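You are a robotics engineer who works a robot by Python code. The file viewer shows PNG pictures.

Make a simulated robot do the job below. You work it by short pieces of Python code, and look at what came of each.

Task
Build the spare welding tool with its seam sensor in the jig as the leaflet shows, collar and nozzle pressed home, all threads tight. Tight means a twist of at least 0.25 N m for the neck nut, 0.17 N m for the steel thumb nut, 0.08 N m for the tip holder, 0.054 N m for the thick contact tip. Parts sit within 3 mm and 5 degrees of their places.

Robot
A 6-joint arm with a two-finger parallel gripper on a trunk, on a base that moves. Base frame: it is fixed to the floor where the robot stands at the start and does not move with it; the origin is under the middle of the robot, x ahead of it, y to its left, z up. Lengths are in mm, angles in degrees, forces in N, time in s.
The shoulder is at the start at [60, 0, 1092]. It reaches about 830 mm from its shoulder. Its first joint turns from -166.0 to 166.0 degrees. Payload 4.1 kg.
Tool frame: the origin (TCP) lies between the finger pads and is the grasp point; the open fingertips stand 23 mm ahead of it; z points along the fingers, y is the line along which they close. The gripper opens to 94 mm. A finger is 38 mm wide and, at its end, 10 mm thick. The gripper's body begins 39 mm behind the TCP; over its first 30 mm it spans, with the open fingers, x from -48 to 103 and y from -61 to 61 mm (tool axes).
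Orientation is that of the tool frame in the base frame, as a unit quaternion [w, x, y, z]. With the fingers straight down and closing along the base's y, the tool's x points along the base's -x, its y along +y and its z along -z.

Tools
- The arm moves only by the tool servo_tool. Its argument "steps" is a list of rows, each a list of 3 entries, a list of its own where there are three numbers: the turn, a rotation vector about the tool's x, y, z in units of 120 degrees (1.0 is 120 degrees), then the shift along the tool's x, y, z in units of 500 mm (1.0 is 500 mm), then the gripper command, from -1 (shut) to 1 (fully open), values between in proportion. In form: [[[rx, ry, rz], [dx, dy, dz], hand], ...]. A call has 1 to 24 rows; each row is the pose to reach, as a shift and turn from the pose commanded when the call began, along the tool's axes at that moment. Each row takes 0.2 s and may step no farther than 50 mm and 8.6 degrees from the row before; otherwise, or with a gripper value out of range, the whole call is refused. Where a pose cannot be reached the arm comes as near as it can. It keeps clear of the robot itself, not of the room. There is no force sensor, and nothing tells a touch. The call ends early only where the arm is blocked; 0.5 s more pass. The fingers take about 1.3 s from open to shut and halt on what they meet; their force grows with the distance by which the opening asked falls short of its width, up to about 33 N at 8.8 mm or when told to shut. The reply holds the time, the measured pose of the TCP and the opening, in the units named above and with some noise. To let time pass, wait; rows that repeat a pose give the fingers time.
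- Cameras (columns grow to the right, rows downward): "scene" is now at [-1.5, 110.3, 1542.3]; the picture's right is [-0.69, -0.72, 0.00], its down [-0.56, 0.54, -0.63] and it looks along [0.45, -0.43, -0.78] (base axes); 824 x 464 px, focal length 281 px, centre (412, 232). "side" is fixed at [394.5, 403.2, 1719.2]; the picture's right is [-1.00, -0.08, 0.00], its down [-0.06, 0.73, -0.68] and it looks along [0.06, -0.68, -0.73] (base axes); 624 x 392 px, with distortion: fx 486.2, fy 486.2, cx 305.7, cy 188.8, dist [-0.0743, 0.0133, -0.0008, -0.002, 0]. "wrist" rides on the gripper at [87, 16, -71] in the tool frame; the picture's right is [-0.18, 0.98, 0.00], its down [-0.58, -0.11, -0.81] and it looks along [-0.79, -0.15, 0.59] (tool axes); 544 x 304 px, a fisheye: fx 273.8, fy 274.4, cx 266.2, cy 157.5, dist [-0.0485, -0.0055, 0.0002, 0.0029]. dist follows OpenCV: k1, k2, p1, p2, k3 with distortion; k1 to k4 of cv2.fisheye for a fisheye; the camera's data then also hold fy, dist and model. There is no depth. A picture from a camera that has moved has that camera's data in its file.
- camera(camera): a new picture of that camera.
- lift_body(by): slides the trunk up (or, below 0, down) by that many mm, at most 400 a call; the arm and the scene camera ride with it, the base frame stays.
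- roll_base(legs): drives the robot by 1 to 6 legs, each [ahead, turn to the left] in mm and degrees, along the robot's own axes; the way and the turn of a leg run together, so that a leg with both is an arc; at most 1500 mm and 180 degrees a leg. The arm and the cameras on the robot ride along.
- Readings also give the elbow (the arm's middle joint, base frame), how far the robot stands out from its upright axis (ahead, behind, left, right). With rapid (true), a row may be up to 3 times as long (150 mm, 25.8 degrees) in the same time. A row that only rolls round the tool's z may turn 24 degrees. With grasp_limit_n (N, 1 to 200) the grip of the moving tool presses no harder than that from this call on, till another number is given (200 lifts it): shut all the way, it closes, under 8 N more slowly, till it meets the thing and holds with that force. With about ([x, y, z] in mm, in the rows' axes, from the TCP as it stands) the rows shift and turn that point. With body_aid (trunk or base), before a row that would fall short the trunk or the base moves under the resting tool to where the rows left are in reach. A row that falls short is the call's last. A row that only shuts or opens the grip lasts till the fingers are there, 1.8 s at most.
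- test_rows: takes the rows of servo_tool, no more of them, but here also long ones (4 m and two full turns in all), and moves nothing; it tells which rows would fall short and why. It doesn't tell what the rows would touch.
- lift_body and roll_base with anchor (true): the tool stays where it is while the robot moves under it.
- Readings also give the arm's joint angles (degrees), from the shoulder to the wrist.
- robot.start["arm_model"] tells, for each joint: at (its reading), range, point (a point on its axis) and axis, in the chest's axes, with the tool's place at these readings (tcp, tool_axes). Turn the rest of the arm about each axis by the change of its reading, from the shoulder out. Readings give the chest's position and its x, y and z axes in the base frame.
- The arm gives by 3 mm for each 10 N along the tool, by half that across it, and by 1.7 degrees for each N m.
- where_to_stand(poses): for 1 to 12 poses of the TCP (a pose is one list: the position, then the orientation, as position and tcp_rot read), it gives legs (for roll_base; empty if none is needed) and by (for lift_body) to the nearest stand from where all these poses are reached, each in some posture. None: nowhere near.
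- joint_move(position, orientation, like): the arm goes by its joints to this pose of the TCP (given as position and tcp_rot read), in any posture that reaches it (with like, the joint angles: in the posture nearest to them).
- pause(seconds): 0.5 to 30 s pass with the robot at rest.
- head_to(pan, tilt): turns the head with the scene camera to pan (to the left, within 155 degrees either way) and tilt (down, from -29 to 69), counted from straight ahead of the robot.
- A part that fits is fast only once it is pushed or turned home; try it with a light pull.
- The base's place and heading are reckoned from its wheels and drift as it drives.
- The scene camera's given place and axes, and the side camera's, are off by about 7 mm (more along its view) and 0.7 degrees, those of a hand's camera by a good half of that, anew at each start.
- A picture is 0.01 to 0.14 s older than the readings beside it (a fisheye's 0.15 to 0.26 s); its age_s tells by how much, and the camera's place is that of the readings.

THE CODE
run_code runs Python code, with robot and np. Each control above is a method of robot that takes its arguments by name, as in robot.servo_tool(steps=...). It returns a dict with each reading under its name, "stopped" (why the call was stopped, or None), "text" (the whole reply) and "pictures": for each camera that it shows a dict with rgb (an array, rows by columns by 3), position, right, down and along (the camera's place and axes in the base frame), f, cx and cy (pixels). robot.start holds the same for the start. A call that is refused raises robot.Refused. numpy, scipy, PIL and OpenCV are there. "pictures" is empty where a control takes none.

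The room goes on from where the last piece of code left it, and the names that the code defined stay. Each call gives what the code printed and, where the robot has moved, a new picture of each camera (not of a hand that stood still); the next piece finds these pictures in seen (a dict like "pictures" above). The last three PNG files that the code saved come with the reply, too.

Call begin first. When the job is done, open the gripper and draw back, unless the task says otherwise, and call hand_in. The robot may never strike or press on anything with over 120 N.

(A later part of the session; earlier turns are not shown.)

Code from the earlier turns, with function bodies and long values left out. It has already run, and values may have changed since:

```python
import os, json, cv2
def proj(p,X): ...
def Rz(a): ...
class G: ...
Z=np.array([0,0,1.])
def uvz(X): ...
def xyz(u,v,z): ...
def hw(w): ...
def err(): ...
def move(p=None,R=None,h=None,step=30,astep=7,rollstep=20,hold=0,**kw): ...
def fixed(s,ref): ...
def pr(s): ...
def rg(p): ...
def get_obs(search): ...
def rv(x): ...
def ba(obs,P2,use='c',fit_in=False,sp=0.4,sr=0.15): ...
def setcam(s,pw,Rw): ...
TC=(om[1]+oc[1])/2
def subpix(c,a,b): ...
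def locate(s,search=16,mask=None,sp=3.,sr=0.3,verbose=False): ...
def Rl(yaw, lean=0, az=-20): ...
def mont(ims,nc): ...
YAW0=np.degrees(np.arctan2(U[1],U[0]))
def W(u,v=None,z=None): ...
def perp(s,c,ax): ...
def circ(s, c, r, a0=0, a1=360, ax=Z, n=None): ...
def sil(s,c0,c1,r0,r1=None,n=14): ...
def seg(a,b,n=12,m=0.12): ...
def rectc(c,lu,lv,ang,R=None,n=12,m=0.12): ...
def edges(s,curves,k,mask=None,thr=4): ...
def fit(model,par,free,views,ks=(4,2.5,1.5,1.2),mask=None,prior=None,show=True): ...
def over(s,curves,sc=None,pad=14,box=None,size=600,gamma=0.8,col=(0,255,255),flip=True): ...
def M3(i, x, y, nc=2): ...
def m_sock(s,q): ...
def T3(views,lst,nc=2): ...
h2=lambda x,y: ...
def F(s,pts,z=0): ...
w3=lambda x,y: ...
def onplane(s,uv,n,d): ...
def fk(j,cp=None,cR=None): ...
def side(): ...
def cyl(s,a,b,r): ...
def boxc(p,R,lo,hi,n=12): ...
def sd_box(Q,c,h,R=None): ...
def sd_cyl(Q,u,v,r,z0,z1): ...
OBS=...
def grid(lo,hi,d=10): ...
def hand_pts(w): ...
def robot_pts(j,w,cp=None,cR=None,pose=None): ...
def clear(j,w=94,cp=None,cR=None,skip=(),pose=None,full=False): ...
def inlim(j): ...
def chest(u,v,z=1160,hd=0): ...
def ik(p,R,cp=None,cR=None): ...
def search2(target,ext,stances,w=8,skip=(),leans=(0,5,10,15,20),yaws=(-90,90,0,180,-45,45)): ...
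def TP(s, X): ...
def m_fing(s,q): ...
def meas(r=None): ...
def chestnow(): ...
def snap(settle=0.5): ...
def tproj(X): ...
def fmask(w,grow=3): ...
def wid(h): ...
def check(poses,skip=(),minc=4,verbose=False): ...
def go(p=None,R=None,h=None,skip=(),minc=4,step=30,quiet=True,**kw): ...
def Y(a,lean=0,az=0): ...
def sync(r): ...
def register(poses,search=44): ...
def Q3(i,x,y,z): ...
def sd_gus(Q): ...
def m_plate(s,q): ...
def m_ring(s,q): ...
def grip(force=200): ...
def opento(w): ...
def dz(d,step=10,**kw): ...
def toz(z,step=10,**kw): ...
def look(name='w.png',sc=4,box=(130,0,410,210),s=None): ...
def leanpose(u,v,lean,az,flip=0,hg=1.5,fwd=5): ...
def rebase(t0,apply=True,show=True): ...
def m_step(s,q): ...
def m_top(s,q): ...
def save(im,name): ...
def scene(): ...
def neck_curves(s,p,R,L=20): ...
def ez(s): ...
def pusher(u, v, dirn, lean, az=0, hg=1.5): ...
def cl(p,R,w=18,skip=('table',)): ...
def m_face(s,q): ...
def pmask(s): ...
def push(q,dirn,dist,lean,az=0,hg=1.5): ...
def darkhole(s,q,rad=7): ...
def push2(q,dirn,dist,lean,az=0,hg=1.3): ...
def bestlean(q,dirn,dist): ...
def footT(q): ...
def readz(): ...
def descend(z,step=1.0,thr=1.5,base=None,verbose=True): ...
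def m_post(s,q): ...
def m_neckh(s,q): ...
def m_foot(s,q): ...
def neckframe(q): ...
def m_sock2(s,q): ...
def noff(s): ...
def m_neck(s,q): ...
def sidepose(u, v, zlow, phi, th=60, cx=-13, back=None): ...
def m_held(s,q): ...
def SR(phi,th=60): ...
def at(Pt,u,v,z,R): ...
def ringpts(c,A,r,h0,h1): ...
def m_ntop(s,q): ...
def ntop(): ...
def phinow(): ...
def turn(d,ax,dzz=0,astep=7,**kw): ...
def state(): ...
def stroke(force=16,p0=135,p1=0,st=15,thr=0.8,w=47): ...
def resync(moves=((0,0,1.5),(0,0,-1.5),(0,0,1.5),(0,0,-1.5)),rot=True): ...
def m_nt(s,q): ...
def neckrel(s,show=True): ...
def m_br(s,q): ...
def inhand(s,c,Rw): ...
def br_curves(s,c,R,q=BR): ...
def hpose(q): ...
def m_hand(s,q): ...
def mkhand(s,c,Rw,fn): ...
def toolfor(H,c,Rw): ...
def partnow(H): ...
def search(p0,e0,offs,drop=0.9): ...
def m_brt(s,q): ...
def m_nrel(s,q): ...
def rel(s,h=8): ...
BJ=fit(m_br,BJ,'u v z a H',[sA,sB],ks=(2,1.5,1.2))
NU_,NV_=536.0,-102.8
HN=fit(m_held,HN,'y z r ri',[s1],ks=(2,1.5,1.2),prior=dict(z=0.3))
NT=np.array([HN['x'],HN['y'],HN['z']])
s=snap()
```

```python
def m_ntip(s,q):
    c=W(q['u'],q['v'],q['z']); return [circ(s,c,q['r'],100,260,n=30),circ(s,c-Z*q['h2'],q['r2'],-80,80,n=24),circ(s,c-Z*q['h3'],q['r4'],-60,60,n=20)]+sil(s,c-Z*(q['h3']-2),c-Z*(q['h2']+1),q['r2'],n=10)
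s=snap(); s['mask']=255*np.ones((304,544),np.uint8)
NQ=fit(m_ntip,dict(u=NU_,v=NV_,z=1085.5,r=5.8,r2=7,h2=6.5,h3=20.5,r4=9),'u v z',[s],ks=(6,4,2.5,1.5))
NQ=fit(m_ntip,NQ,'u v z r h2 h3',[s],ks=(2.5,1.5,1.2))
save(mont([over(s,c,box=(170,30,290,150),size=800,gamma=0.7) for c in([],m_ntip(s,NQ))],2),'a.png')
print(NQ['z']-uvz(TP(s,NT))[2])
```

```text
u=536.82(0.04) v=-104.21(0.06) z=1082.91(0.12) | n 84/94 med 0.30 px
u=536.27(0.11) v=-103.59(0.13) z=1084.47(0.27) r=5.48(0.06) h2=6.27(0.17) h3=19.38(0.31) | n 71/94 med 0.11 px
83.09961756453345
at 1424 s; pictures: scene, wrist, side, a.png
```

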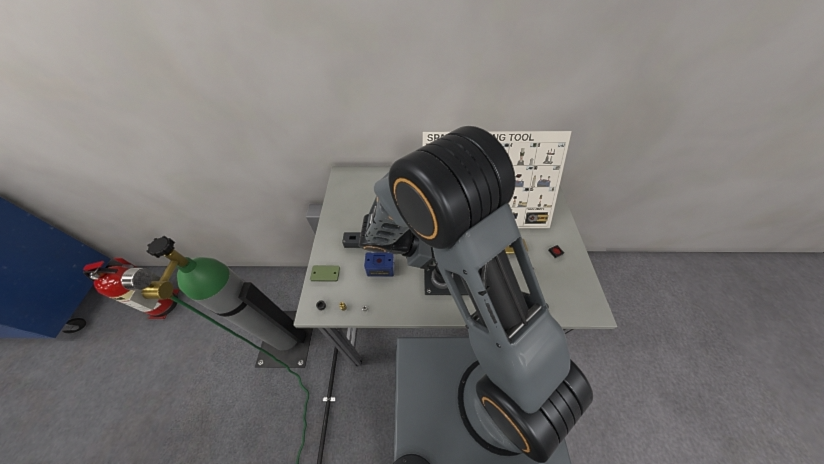

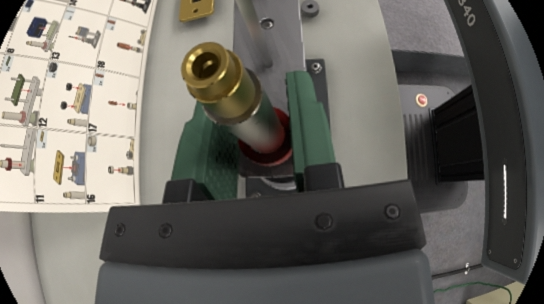

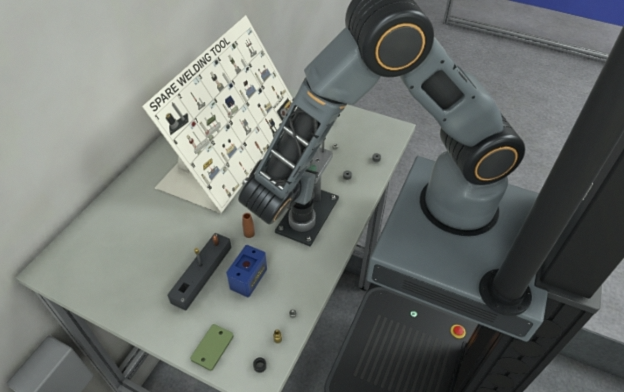

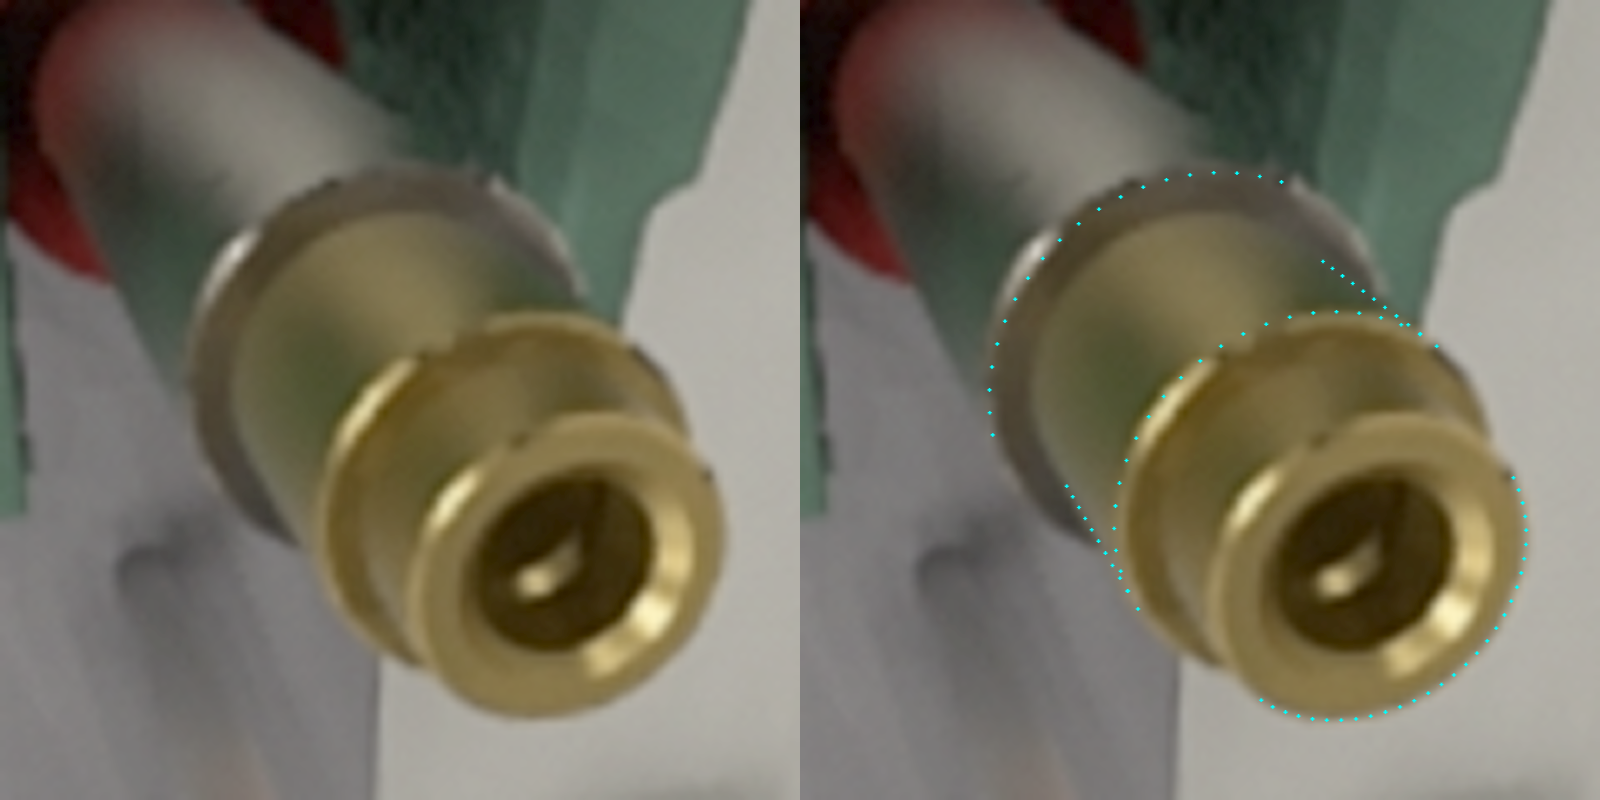

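```python
FULL=255*np.ones((304,544),np.uint8); G.nrel=np.array([NQ['u'],NQ['v'],NQ['z']])-uvz(TP(s,NT))
def gauge():
    s=snap(); s['mask']=FULL; c=uvz(TP(s,NT)); g=c+G.nrel
    q=fit(m_ntip,dict(NQ,u=g[0],v=g[1],z=g[2]),'u v z',[s],ks=(7,4,2.5,1.5,1.2),show=False); G.nrel=np.array([q['u'],q['v'],q['z']])-c; return s,G.nrel.copy()
for z in (1000.5,999.5,998.5,997.5,996.5,995.5,994.5,993.5,992.5,991.5,990.5):
    dz(z-ntop()[2],tol=14); s,r=gauge(); e=ez(s); print(z,'actual %.1f'%(z+e[2]),'F~%.0f'%(e[2]/0.19),'gauge',r,uvz(err()[1]),G.last['width'])
save(mont([over(s,m_held(s,HN)+m_ntip(s,dict(NQ,u=(uvz(TP(s,NT))+r)[0],v=(uvz(TP(s,NT))+r)[1],z=(uvz(TP(s,NT))+r)[2])),box=(160,20,320,190),size=900,gamma=0.7)],1),'a.png')
```

```text
1000.5 actual 1000.8 F~2 gauge [-0.06 -0.59 84.24] [ 0.21  0.18 -0.33] 27.9
999.5 actual 999.4 F~-1 gauge [ 0.03 -0.59 85.25] [ 0.16  0.1  -0.29] 27.9
998.5 actual 998.5 F~0 gauge [-0.01 -0.72 86.15] [-0.03  0.1  -0.21] 27.9
997.5 actual 998.7 F~6 gauge [ 0.13 -0.85 86.14] [-0.06  0.05 -0.29] 27.9
996.5 actual 998.3 F~10 gauge [ 0.02 -0.83 86.21] [-0.2   0.02 -0.28] 27.9
995.5 actual 997.9 F~13 gauge [ 0.17 -0.98 86.23] [-0.44 -0.25 -0.16] 27.9
994.5 actual 997.8 F~18 gauge [ 0.06 -0.94 86.35] [-0.41 -0.03 -0.29] 27.9
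993.5 actual 997.9 F~23 gauge [ 0.02 -0.96 86.34] [-0.45 -0.19 -0.38] 27.9
992.5 actual 997.8 F~28 gauge [ 0.13 -0.97 86.34] [-0.45 -0.19 -0.38] 27.9
991.5 actual 997.2 F~30 gauge [ 0.13 -1.   86.39] [-0.42 -0.33 -0.3 ] 27.9
990.5 actual 997.2 F~35 gauge [ 0.2  -1.01 86.43] [-0.52 -0.38 -0.2 ] 27.9
at 1434 s; pictures: scene, wrist, side, a.png
```

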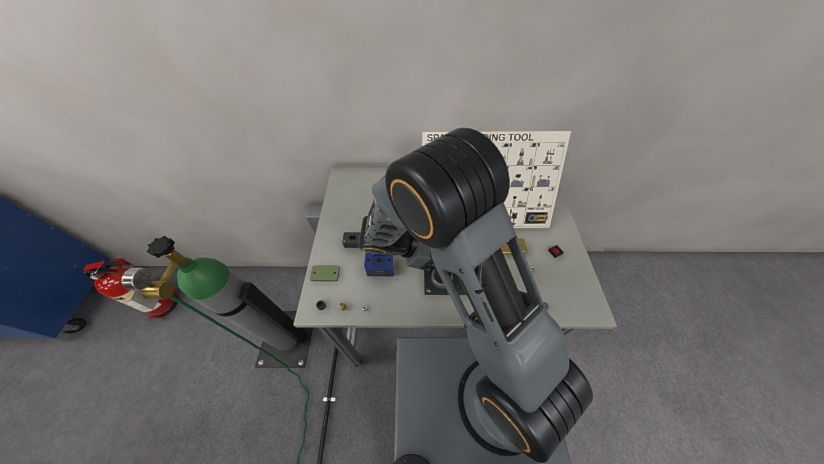

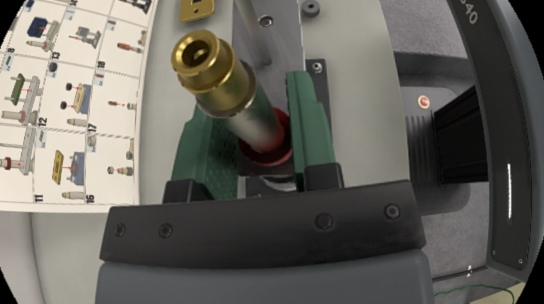

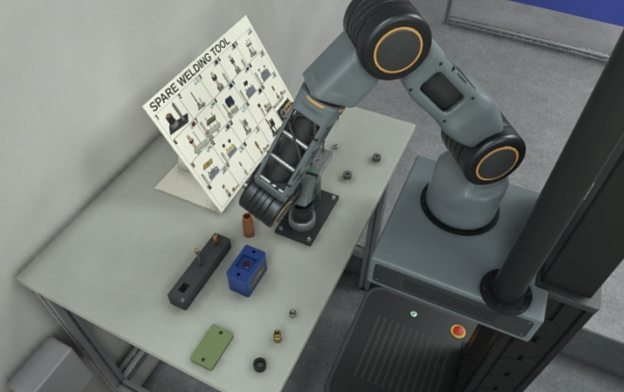

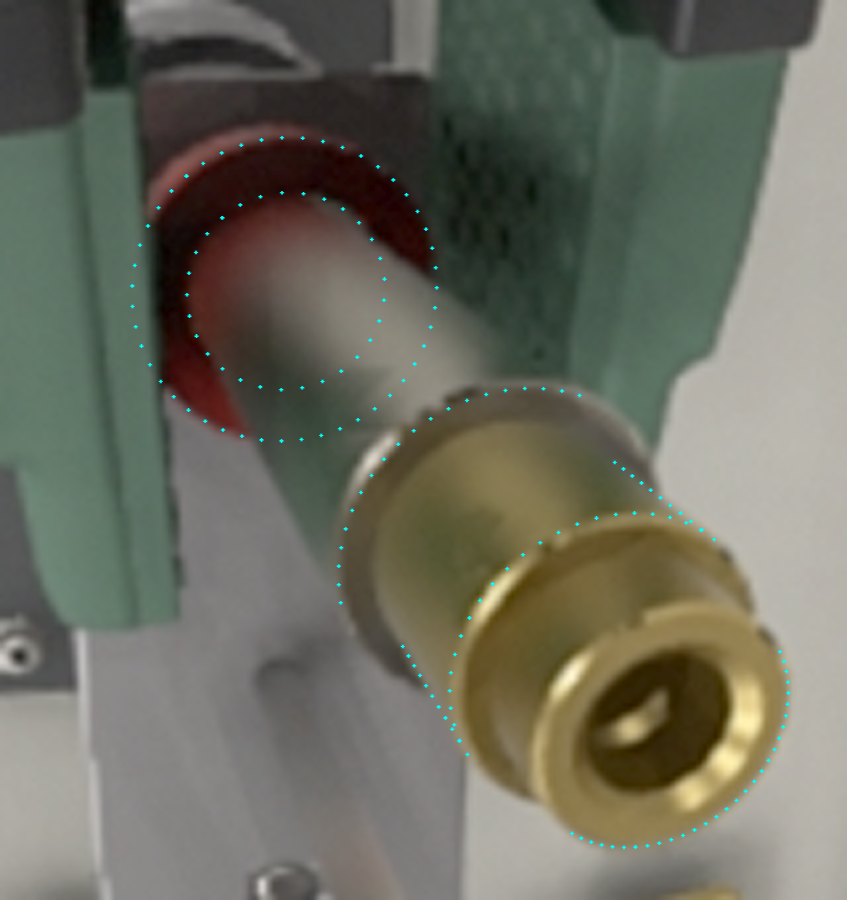

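```python
for z in (995,998,999,999.7,1000.4,1001.1):
    dz(z-ntop()[2],tol=14); s,r=gauge(); e=ez(s); print(z,'actual %.1f'%(z+e[2]),e,'gauge',r,uvz(err()[1]),G.last['width'])
    if r[2]<85.6: break
```

```text
995 actual 997.6 [-0.35 -0.25  2.62] gauge [ 0.23 -1.03 86.29] [-0.27 -0.17 -0.1 ] 27.9
998 actual 997.8 [-0.68  0.32 -0.2 ] gauge [ 0.19 -0.67 86.21] [ 0.09  0.09 -0.1 ] 27.9
999 actual 997.9 [-0.71  0.93 -1.06] gauge [ 0.23 -0.8  86.13] [ 0.16  0.1  -0.29] 27.9
999.7 actual 999.6 [ 0.06 -0.53 -0.11] gauge [ 0.24 -0.82 86.18] [ 0.14  0.18 -0.15] 27.9
1000.4 actual 1000.4 [-0.6   0.24 -0.01] gauge [ 0.32 -0.75 84.06] [ 0.06  0.23 -0.18] 27.9
at 1439 s; pictures: scene, wrist, side
```

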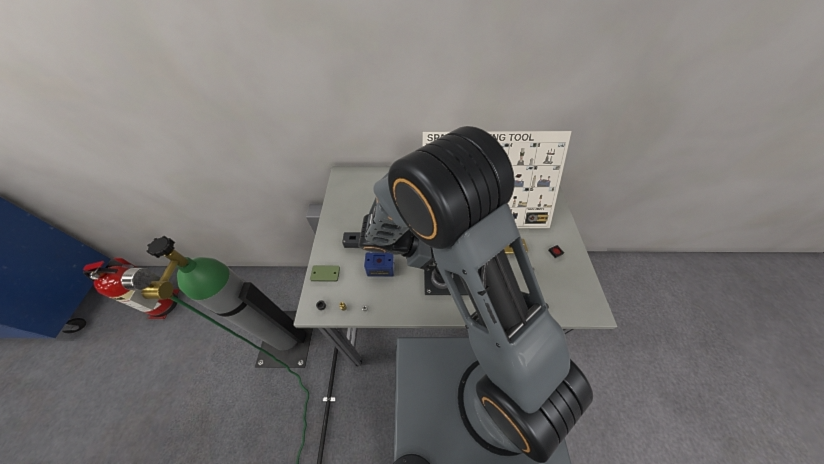

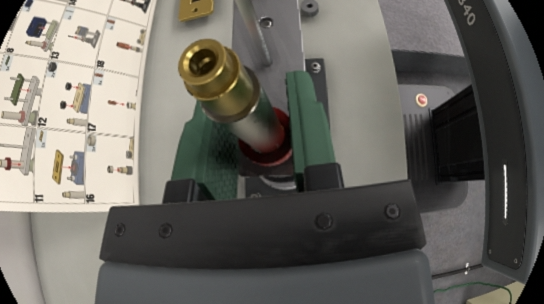

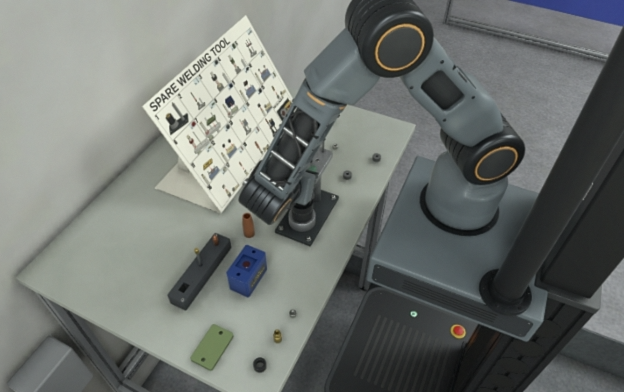

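```python
def g2(z,step=10):
    dz(z-ntop()[2],step,tol=14); G.last=robot.pause(seconds=0.5); s,r=gauge(); e=ez(s); print(z,'actual %.1f'%(z+e[2]),e,'gauge',r,uvz(err()[1]))
print('touch'); g2(1003); g2(998.4); g2(1000.0)
print('press'); g2(993.5); g2(1000.0)
print('again'); g2(993.5); g2(999.6)
```

```text
touch
1003 actual 1001.9 [ 0.36  0.03 -1.14] gauge [ 0.18 -0.81 82.1 ] [ 0.11  0.13 -0.23]
998.4 actual 998.1 [-0.6  -0.08 -0.3 ] gauge [ 0.79 -1.99 80.86] [ 0.11  0.13 -0.23]
1000.0 actual 999.1 [-0.07  0.02 -0.91] gauge [ 1.7  -3.22 77.67] [ 0.07  0.15 -0.32]
press
993.5 actual 998.6 [-0.45 -0.19  5.11] gauge [ 0.98 -1.96 81.64] [-0.42 -0.14 -0.31]
1000.0 actual 999.5 [-0.32  0.15 -0.54] gauge [ 0.42 -0.85 84.36] [-0.03  0.1  -0.21]
again
993.5 actual 998.4 [-1.19 -0.23  4.92] gauge [ 0.48 -0.85 86.42] [-0.47 -0.11 -0.25]
999.6 actual 998.7 [-0.02  0.11 -0.9 ] gauge [ 0.45 -0.77 85.27] [ 0.14  0.18 -0.15]
at 1450 s; pictures: scene, wrist, side
```

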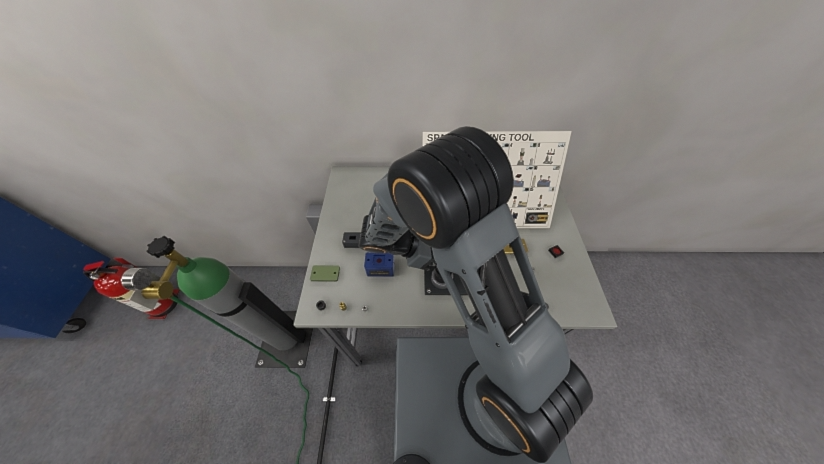

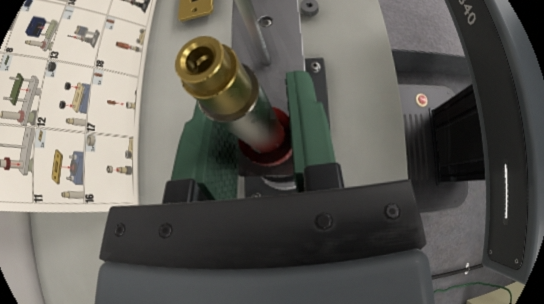

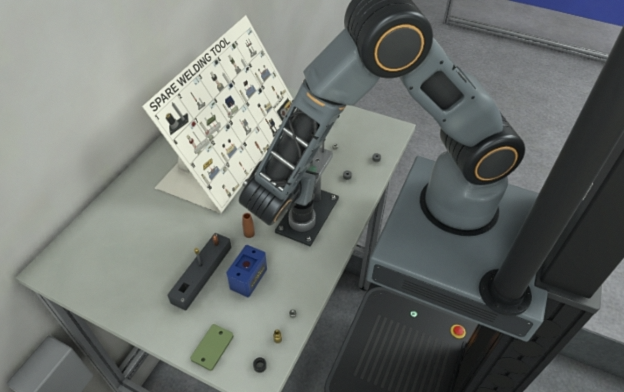

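```python
dz(997-ntop()[2],tol=14); dz(1.2,tol=14); opento(60); G.held=None
d=Rz(YAW0+phinow())[:,0]
print(go(G.p+d*60+Z*10,step=12,minc=2))
# grazing view from the left: fingers lean 36 deg toward -v, camera behind and below
for az,pos in [(-90,(536,-50,1000)),(-100,(545,-45,1000)),(-80,(527,-45,1000))]:
    R=Y(az,36,az); print(az,cl(xyz(*pos),R,94,skip=()),ik(xyz(*pos),R,*chestnow()), uvz(xyz(*pos)+R@TC))
```

```text
(7.5, 'brj', 'hand', array([ 535.12,  -84.88, 1018.84]))
-90 [(24.2, 'brj', 'hand'), (28.2, 'neck', 'hand'), (42.1, 'sleevej', 'hand')] [-36.47  29.34   0.   119.24 -32.68  59.73 151.39] [ 555.2    64.67 1007.05]
-100 [(27.0, 'brj', 'hand'), (33.7, 'neck', 'hand'), (43.7, 'sleevej', 'hand')] [-34.56  32.14   0.   113.93 -27.21  64.09 154.26] [ 583.82   64.59 1007.05]
-80 [(26.0, 'brj', 'hand'), (33.7, 'neck', 'hand'), (44.7, 'sleevej', 'hand')] [-39.42  27.17   0.   123.34 -37.62  56.1  149.25] [ 526.     71.26 1007.05]
at 1453 s; pictures: scene, wrist, side
```

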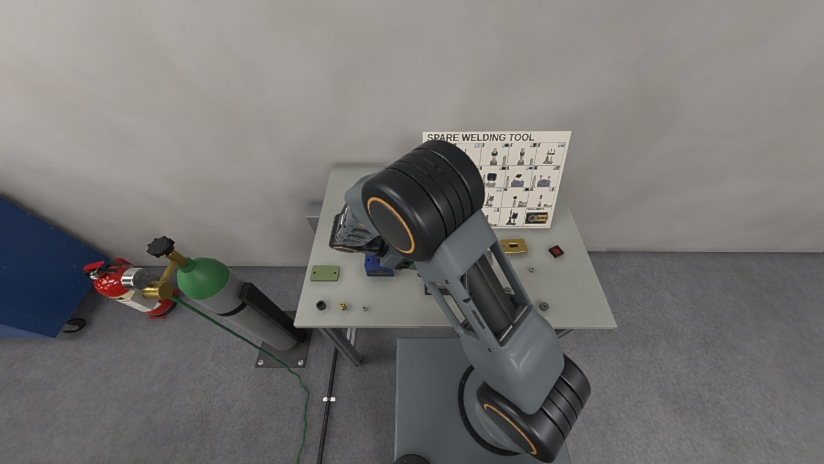

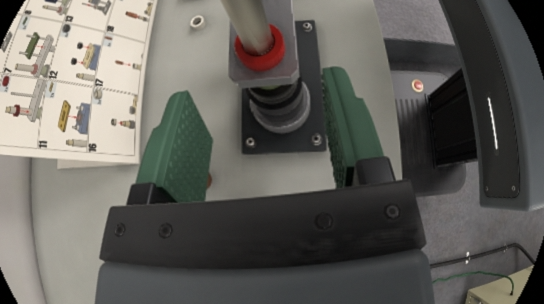

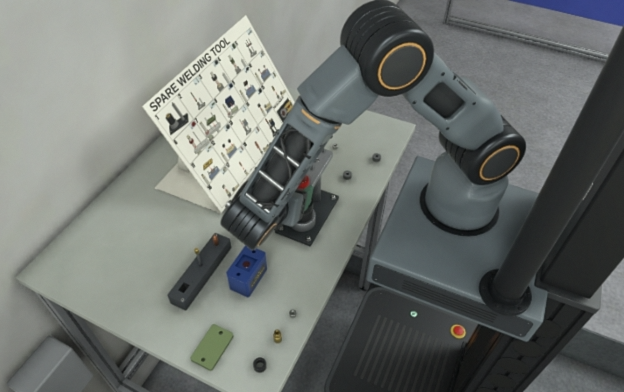

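```python
OBS['colj']=lambda Q: sd_cyl(Q,536,-102.8,15,987,1000)
print(go(xyz(536,30,1060),Y(90),hw(94))); print(go(R=Y(0))); print(go(R=Y(-90)))
R=Y(-90,36,-90); print(go(xyz(530,-30,1000),R)); print(go(xyz(530,-72,986),R,step=10)); 
s=snap(); print(uvz(s['position']))
c=proj(s,W(536,-102.8,987))[0].astype(int)
B=(c[0]-60,c[1]-55,c[0]+60,c[1]+45)
cv=[circ(s,W(536,-102.8,986.7),15,-80,80),circ(s,W(536,-102.8,998.7),15,-80,80),circ(s,W(536,-102.8,974.7),14,-80,80),circ(s,W(536,-102.8,950.4),14,-80,80)]+m_br(s,BJ)[-4:]
save(mont([over(s,x,box=B,size=940,gamma=0.7) for x in([],cv)],2),'a.png')
```

```text
(46.1, 'neck', 'hand', array([ 536.,   30., 1060.]))
(52.4, 'neck', 'hand', array([ 536.,   30., 1060.]))
(50.0, 'neck', 'hand', array([ 536.,   30., 1060.]))
(29.9, 'brj', 'hand', array([ 530.,  -30., 1000.]))
(5.9, 'neck', 'hand', array([530., -72., 986.]))
[549.47  43.29 993.  ]
at 1462 s; pictures: scene, wrist, side, a.png
```

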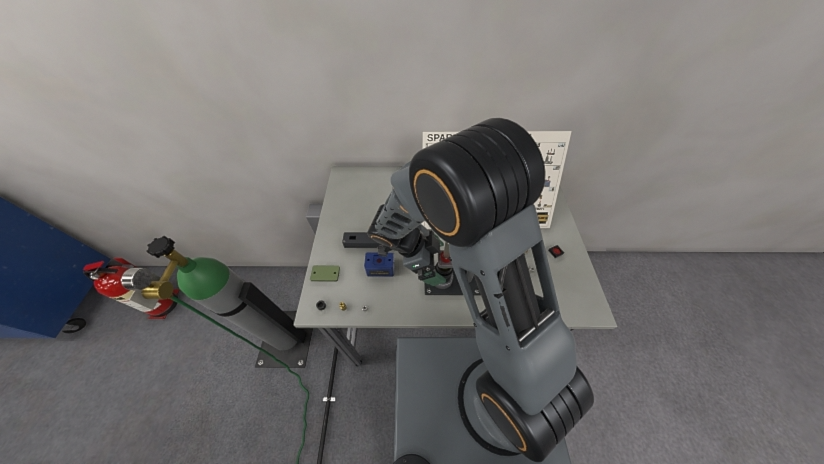

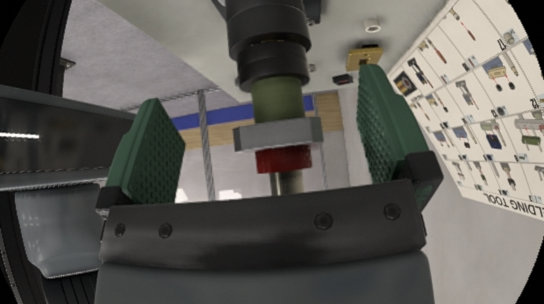

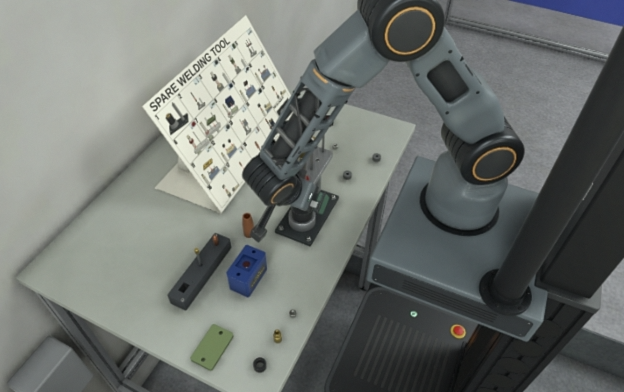

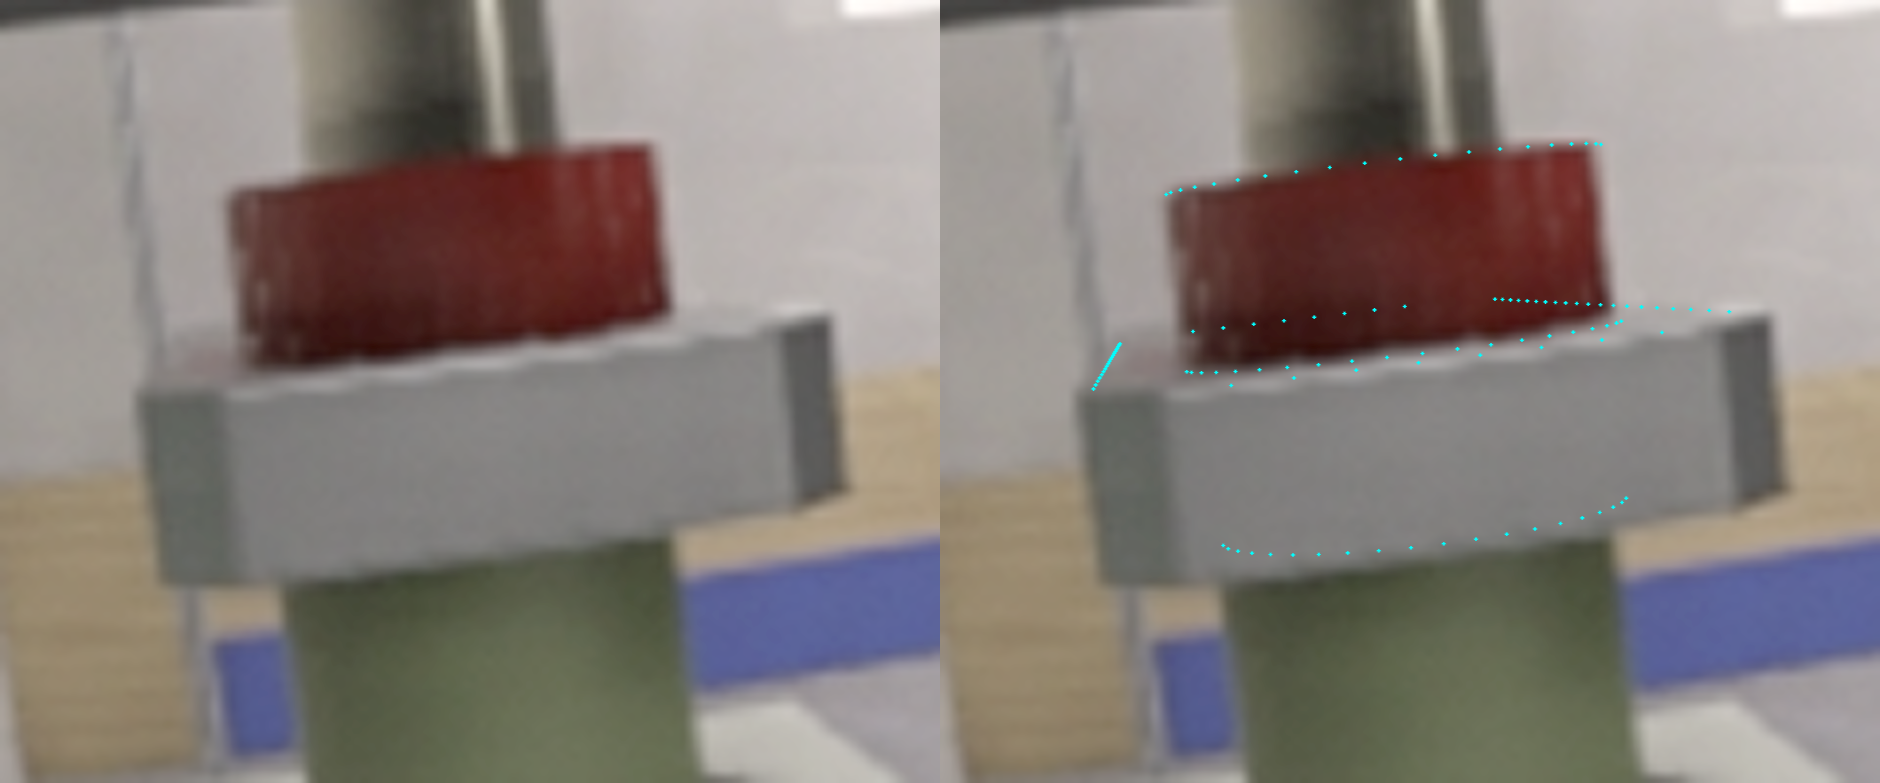

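```python
print(go(xyz(530,-62,966),R,step=10)); s=snap(); print(uvz(s['position']))
c=proj(s,W(536,-102.8,960))[0].astype(int); B=(c[0]-70,c[1]-90,c[0]+70,c[1]+55)
im0=over(s,[],box=B,size=940,gamma=0.55)
print(go(xyz(530,-30,1000),R)); print(go(xyz(536,30,1060),Y(-90))); print(go(R=Y(0))); print(go(R=Y(90),h=hw(44)))
R=SR(95); p=at(NT,NU_,NV_,1000.0,R); d=Rz(YAW0+95)[:,0]
print(go(p+d*60+Z*10,R)); resync(); print(go(p+Z*3,R,step=12,minc=2)); move(p,R,quiet=True)
def gauge(z=None):
    s=snap(); s['mask']=FULL; c=uvz(TP(s,NT)); g=c+np.array([0.2,-0.8,1084.7-(c[2]+ntop()[2])/2 if z is None else z])
    q=fit(m_ntip,dict(NQ,u=g[0],v=g[1],z=g[2]),'u v z',[s],ks=(5,3,2,1.5,1.2),show=False); s['nq']=q; return s,np.array([q['u'],q['v'],q['z']])-c
s,r=gauge(); print(r,ez(s))
save(mont([im0,over(s,m_held(s,HN)+m_ntip(s,s['nq']),box=(160,20,320,190),size=900,gamma=0.7)],2),'a.png')
```

```text
(10.9, 'neck', 'hand', array([530., -67., 976.]))
[549.3   53.13 972.82]
(18.0, 'brj', 'hand', array([530. , -54. , 974.5]))
(38.2, 'brj', 'hand', array([ 530.75,  -22.5 , 1007.5 ]))
(50.0, 'neck', 'hand', array([ 536.,   30., 1060.]))
(46.1, 'neck', 'hand', array([ 536.,   30., 1060.]))
(35.3, 'neck', 'hand', array([ 530.41,  -35.12, 1028.97]))
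resync [-0.04  0.99 -1.03] [ 0.1   0.17 -0.1 ] sd [0.32 0.88 0.4 ]
(7.0, 'brj', 'hand', array([ 535.64,  -94.89, 1021.97]))
[ 0.95 -1.76 81.77] [0.19 0.2  0.66]
at 1477 s; pictures: scene, wrist, side, a.png
```

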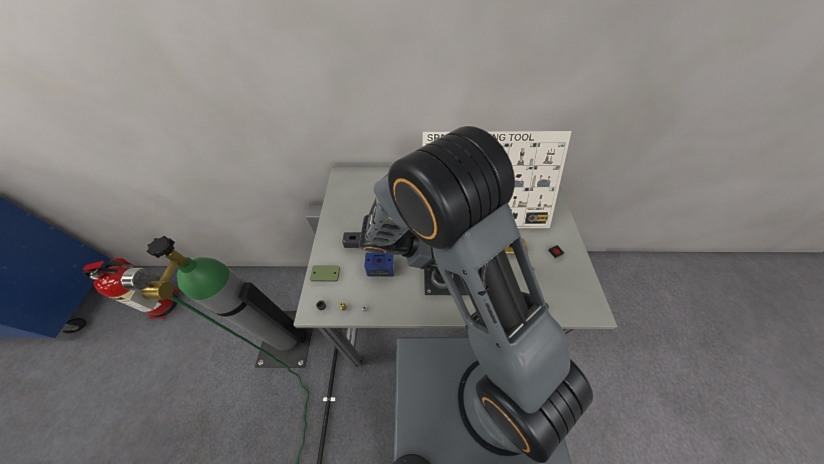

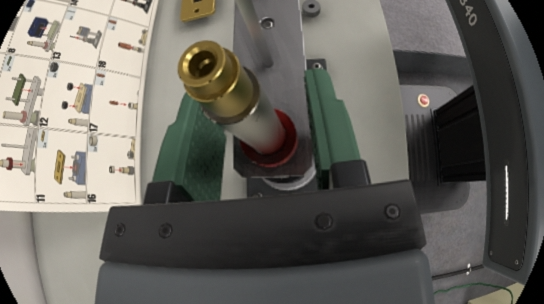

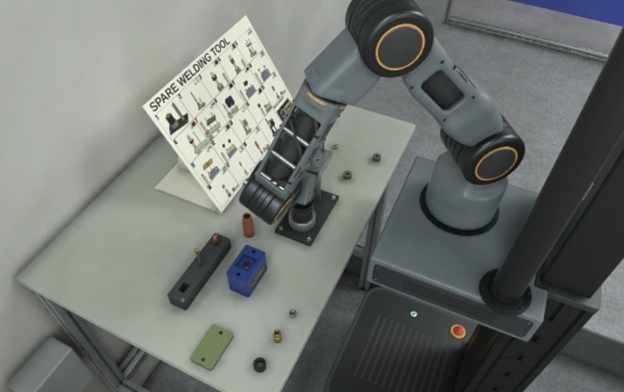

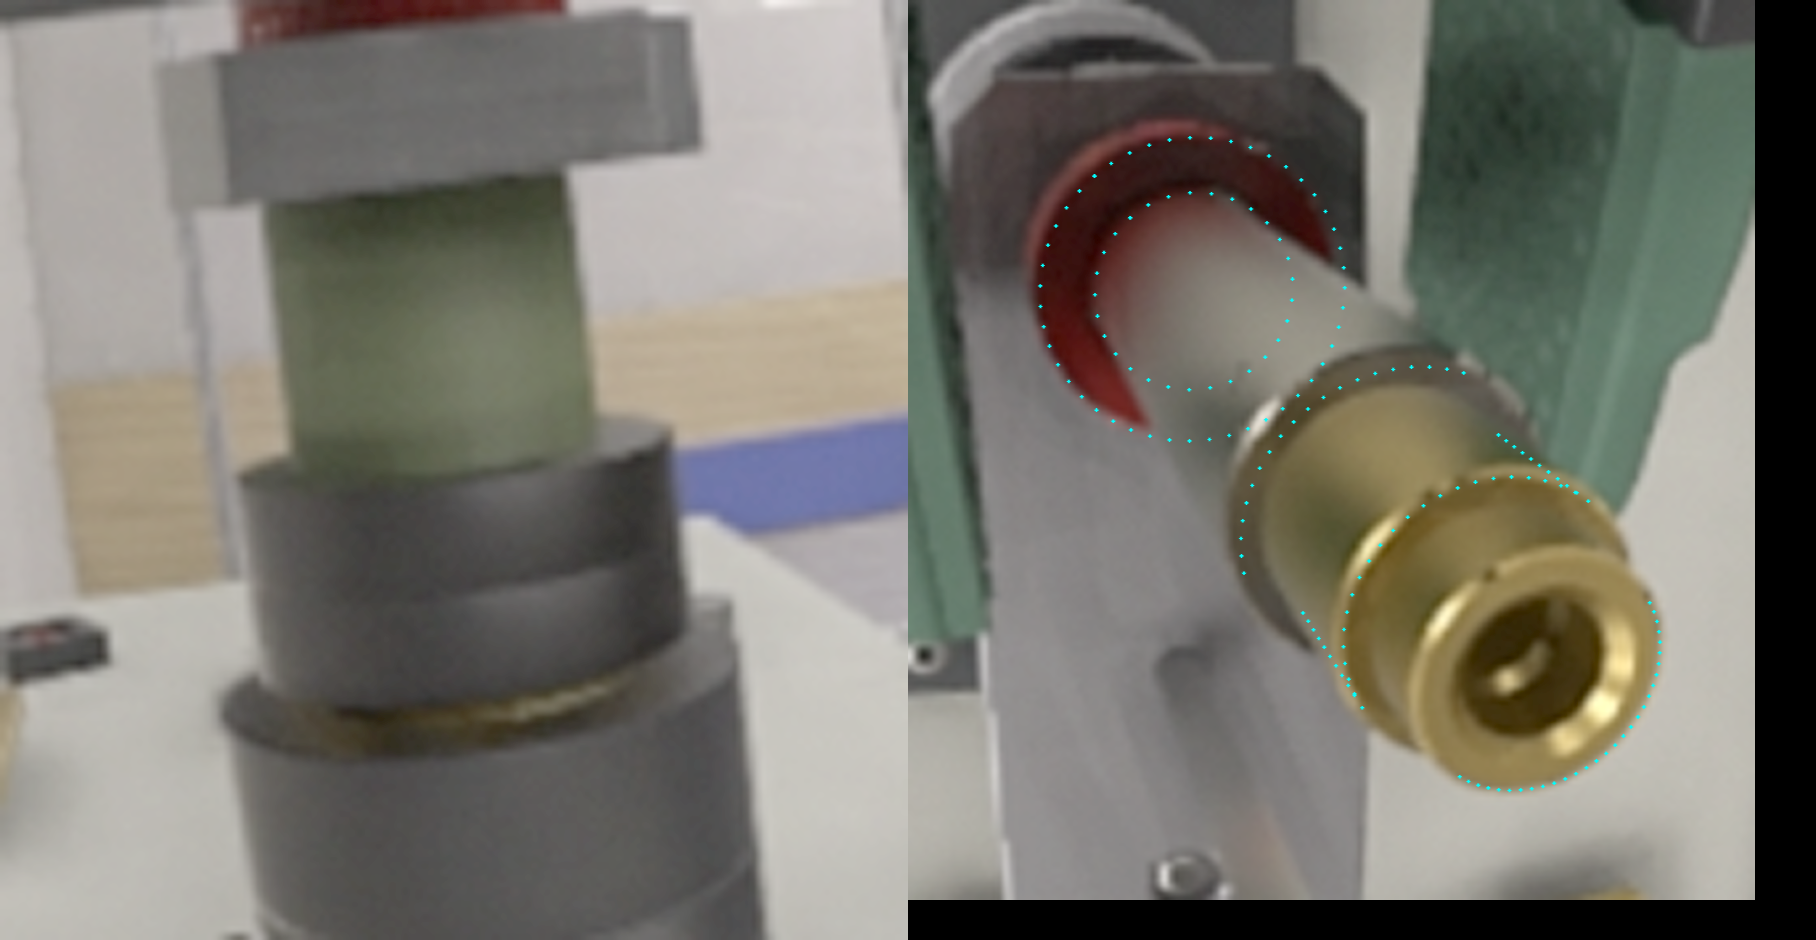

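```python
def colfit(s,z0=None):
    def m(s,q): 
        c=TP(s,NT)+xyz(q['du'],q['dv'],q['dz']); return [circ(s,c-Z*11,14.8,-45,10,n=16),circ(s,c,14.6,-60,10,n=16)]
    return m
def pulltest(force,lift=6):
    move(h=-1,quiet=True,grasp_limit_n=force); G.last=robot.pause(seconds=1.5); w=G.last['width']; a=snap(0); e0=ez(a)
    dz(lift,1.0,tol=14); b=snap(); print('F',force,'w',w,G.last['width'],'e',e0,ez(b))
    return a,b
move(G.p+xyz(-0.7,0.8,2),quiet=True); dz(-2.5); 
a,b=pulltest(2)
sa=side()
save(mont([over(x,m_held(x,HN),box=(225,105,305,190),size=700,gamma=0.6) for x in(a,b)]+[cv2.resize(sa['rgb'][160:220,275:335],None,fx=8,fy=8,interpolation=cv2.INTER_CUBIC)],3),'a.png')
```

```text
F 2 w 29.2 29.0 e [ 0.38 -0.75  0.33] [0.07 1.47 0.24]
at 1484 s; pictures: scene, wrist, side, a.png
```

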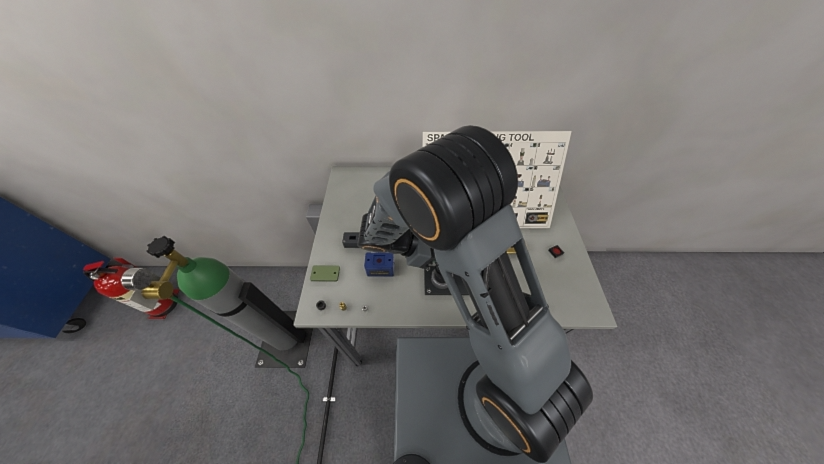

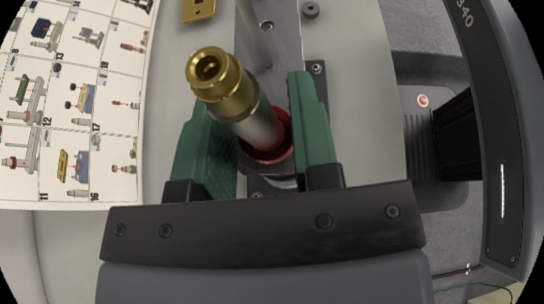

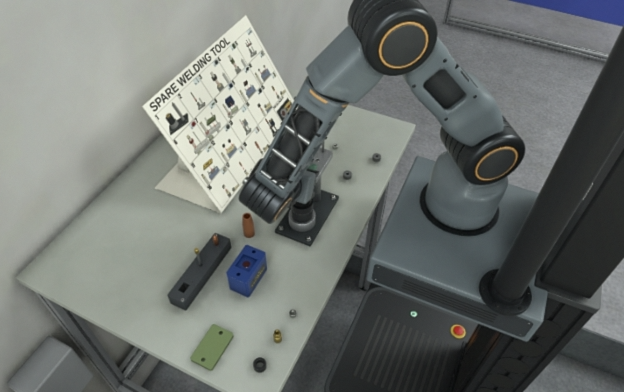

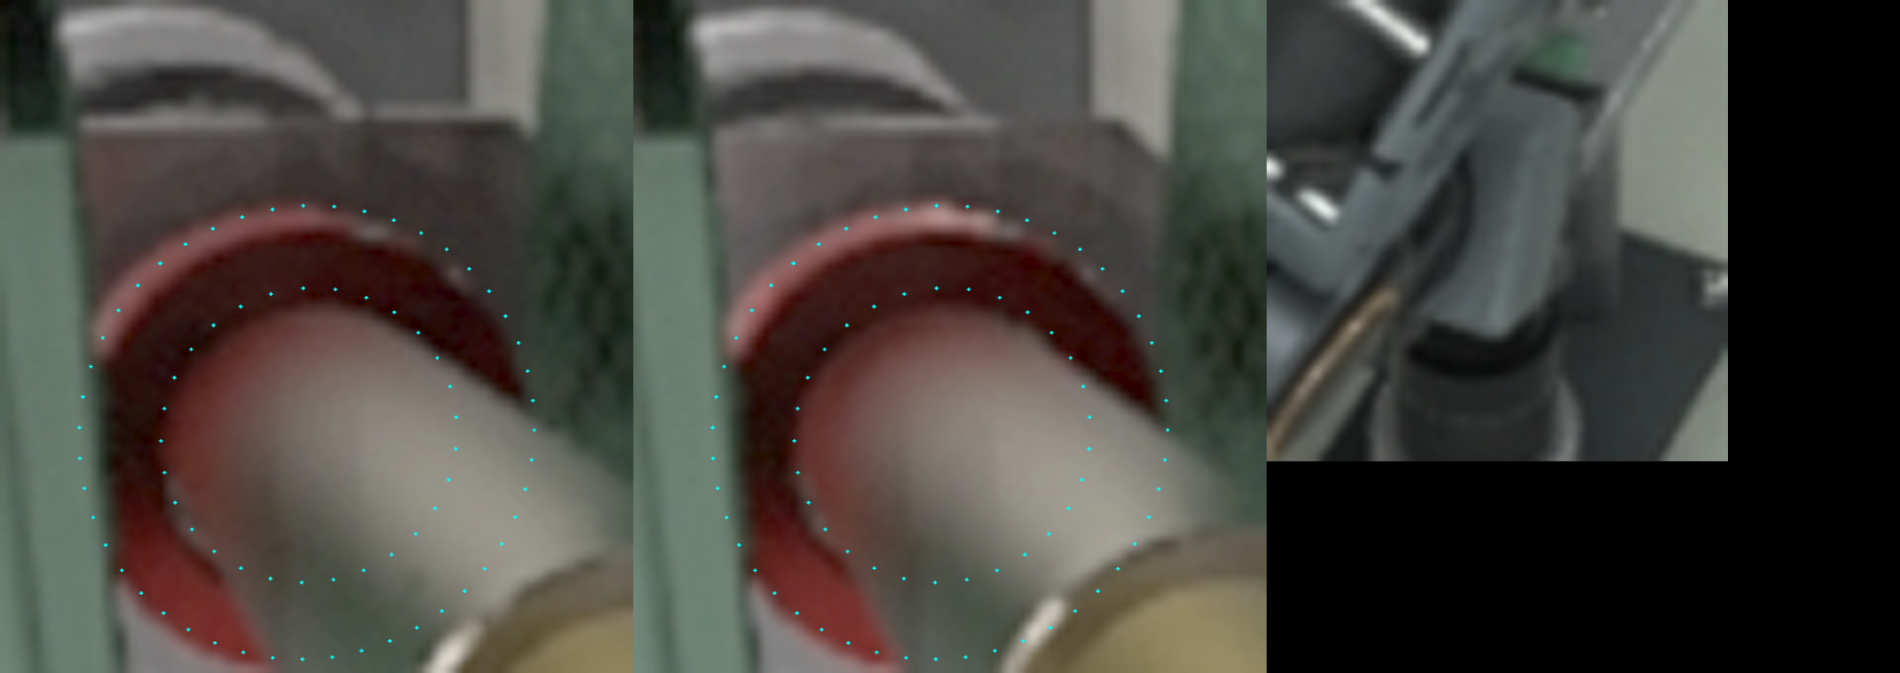

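```python
dz(-6,2); opento(40); move(G.p+xyz(0,-0.8,-0.5),quiet=True); grip(200); z0=G.p[2]; s,r0=gauge(); print(r0)
dz(-7,1,tol=14); G.last=robot.pause(seconds=1.0); s,r=gauge(r0[2]+0.3); print('pressed',r,ez(s),uvz(err()[1]))
dz(5.5,1,tol=14); s,r=gauge(r0[2]+0.3); print('relaxed',r,ez(s)); opento(40); toz(z0+0.5)
a,b=pulltest(2)
save(mont([over(x,m_held(x,HN),box=(225,105,305,190),size=700,gamma=0.6) for x in(a,b)],3),'a.png')
```

```text
grip width 28.3 err [-0.36  0.41  0.47]
[ 0.81 -0.63 85.06]
pressed [ 0.83 -0.6  85.12] [ 0.11 -0.21  7.07] [-0.67 -0.52 -0.05]
relaxed [ 0.23 -0.81 84.56] [-0.03  0.22  2.2 ]
F 2 w 29.0 28.9 e [ 1.47 -0.44  0.84] [ 0.7  -0.54  0.53]
at 1501 s; pictures: scene, wrist, side, a.png
```

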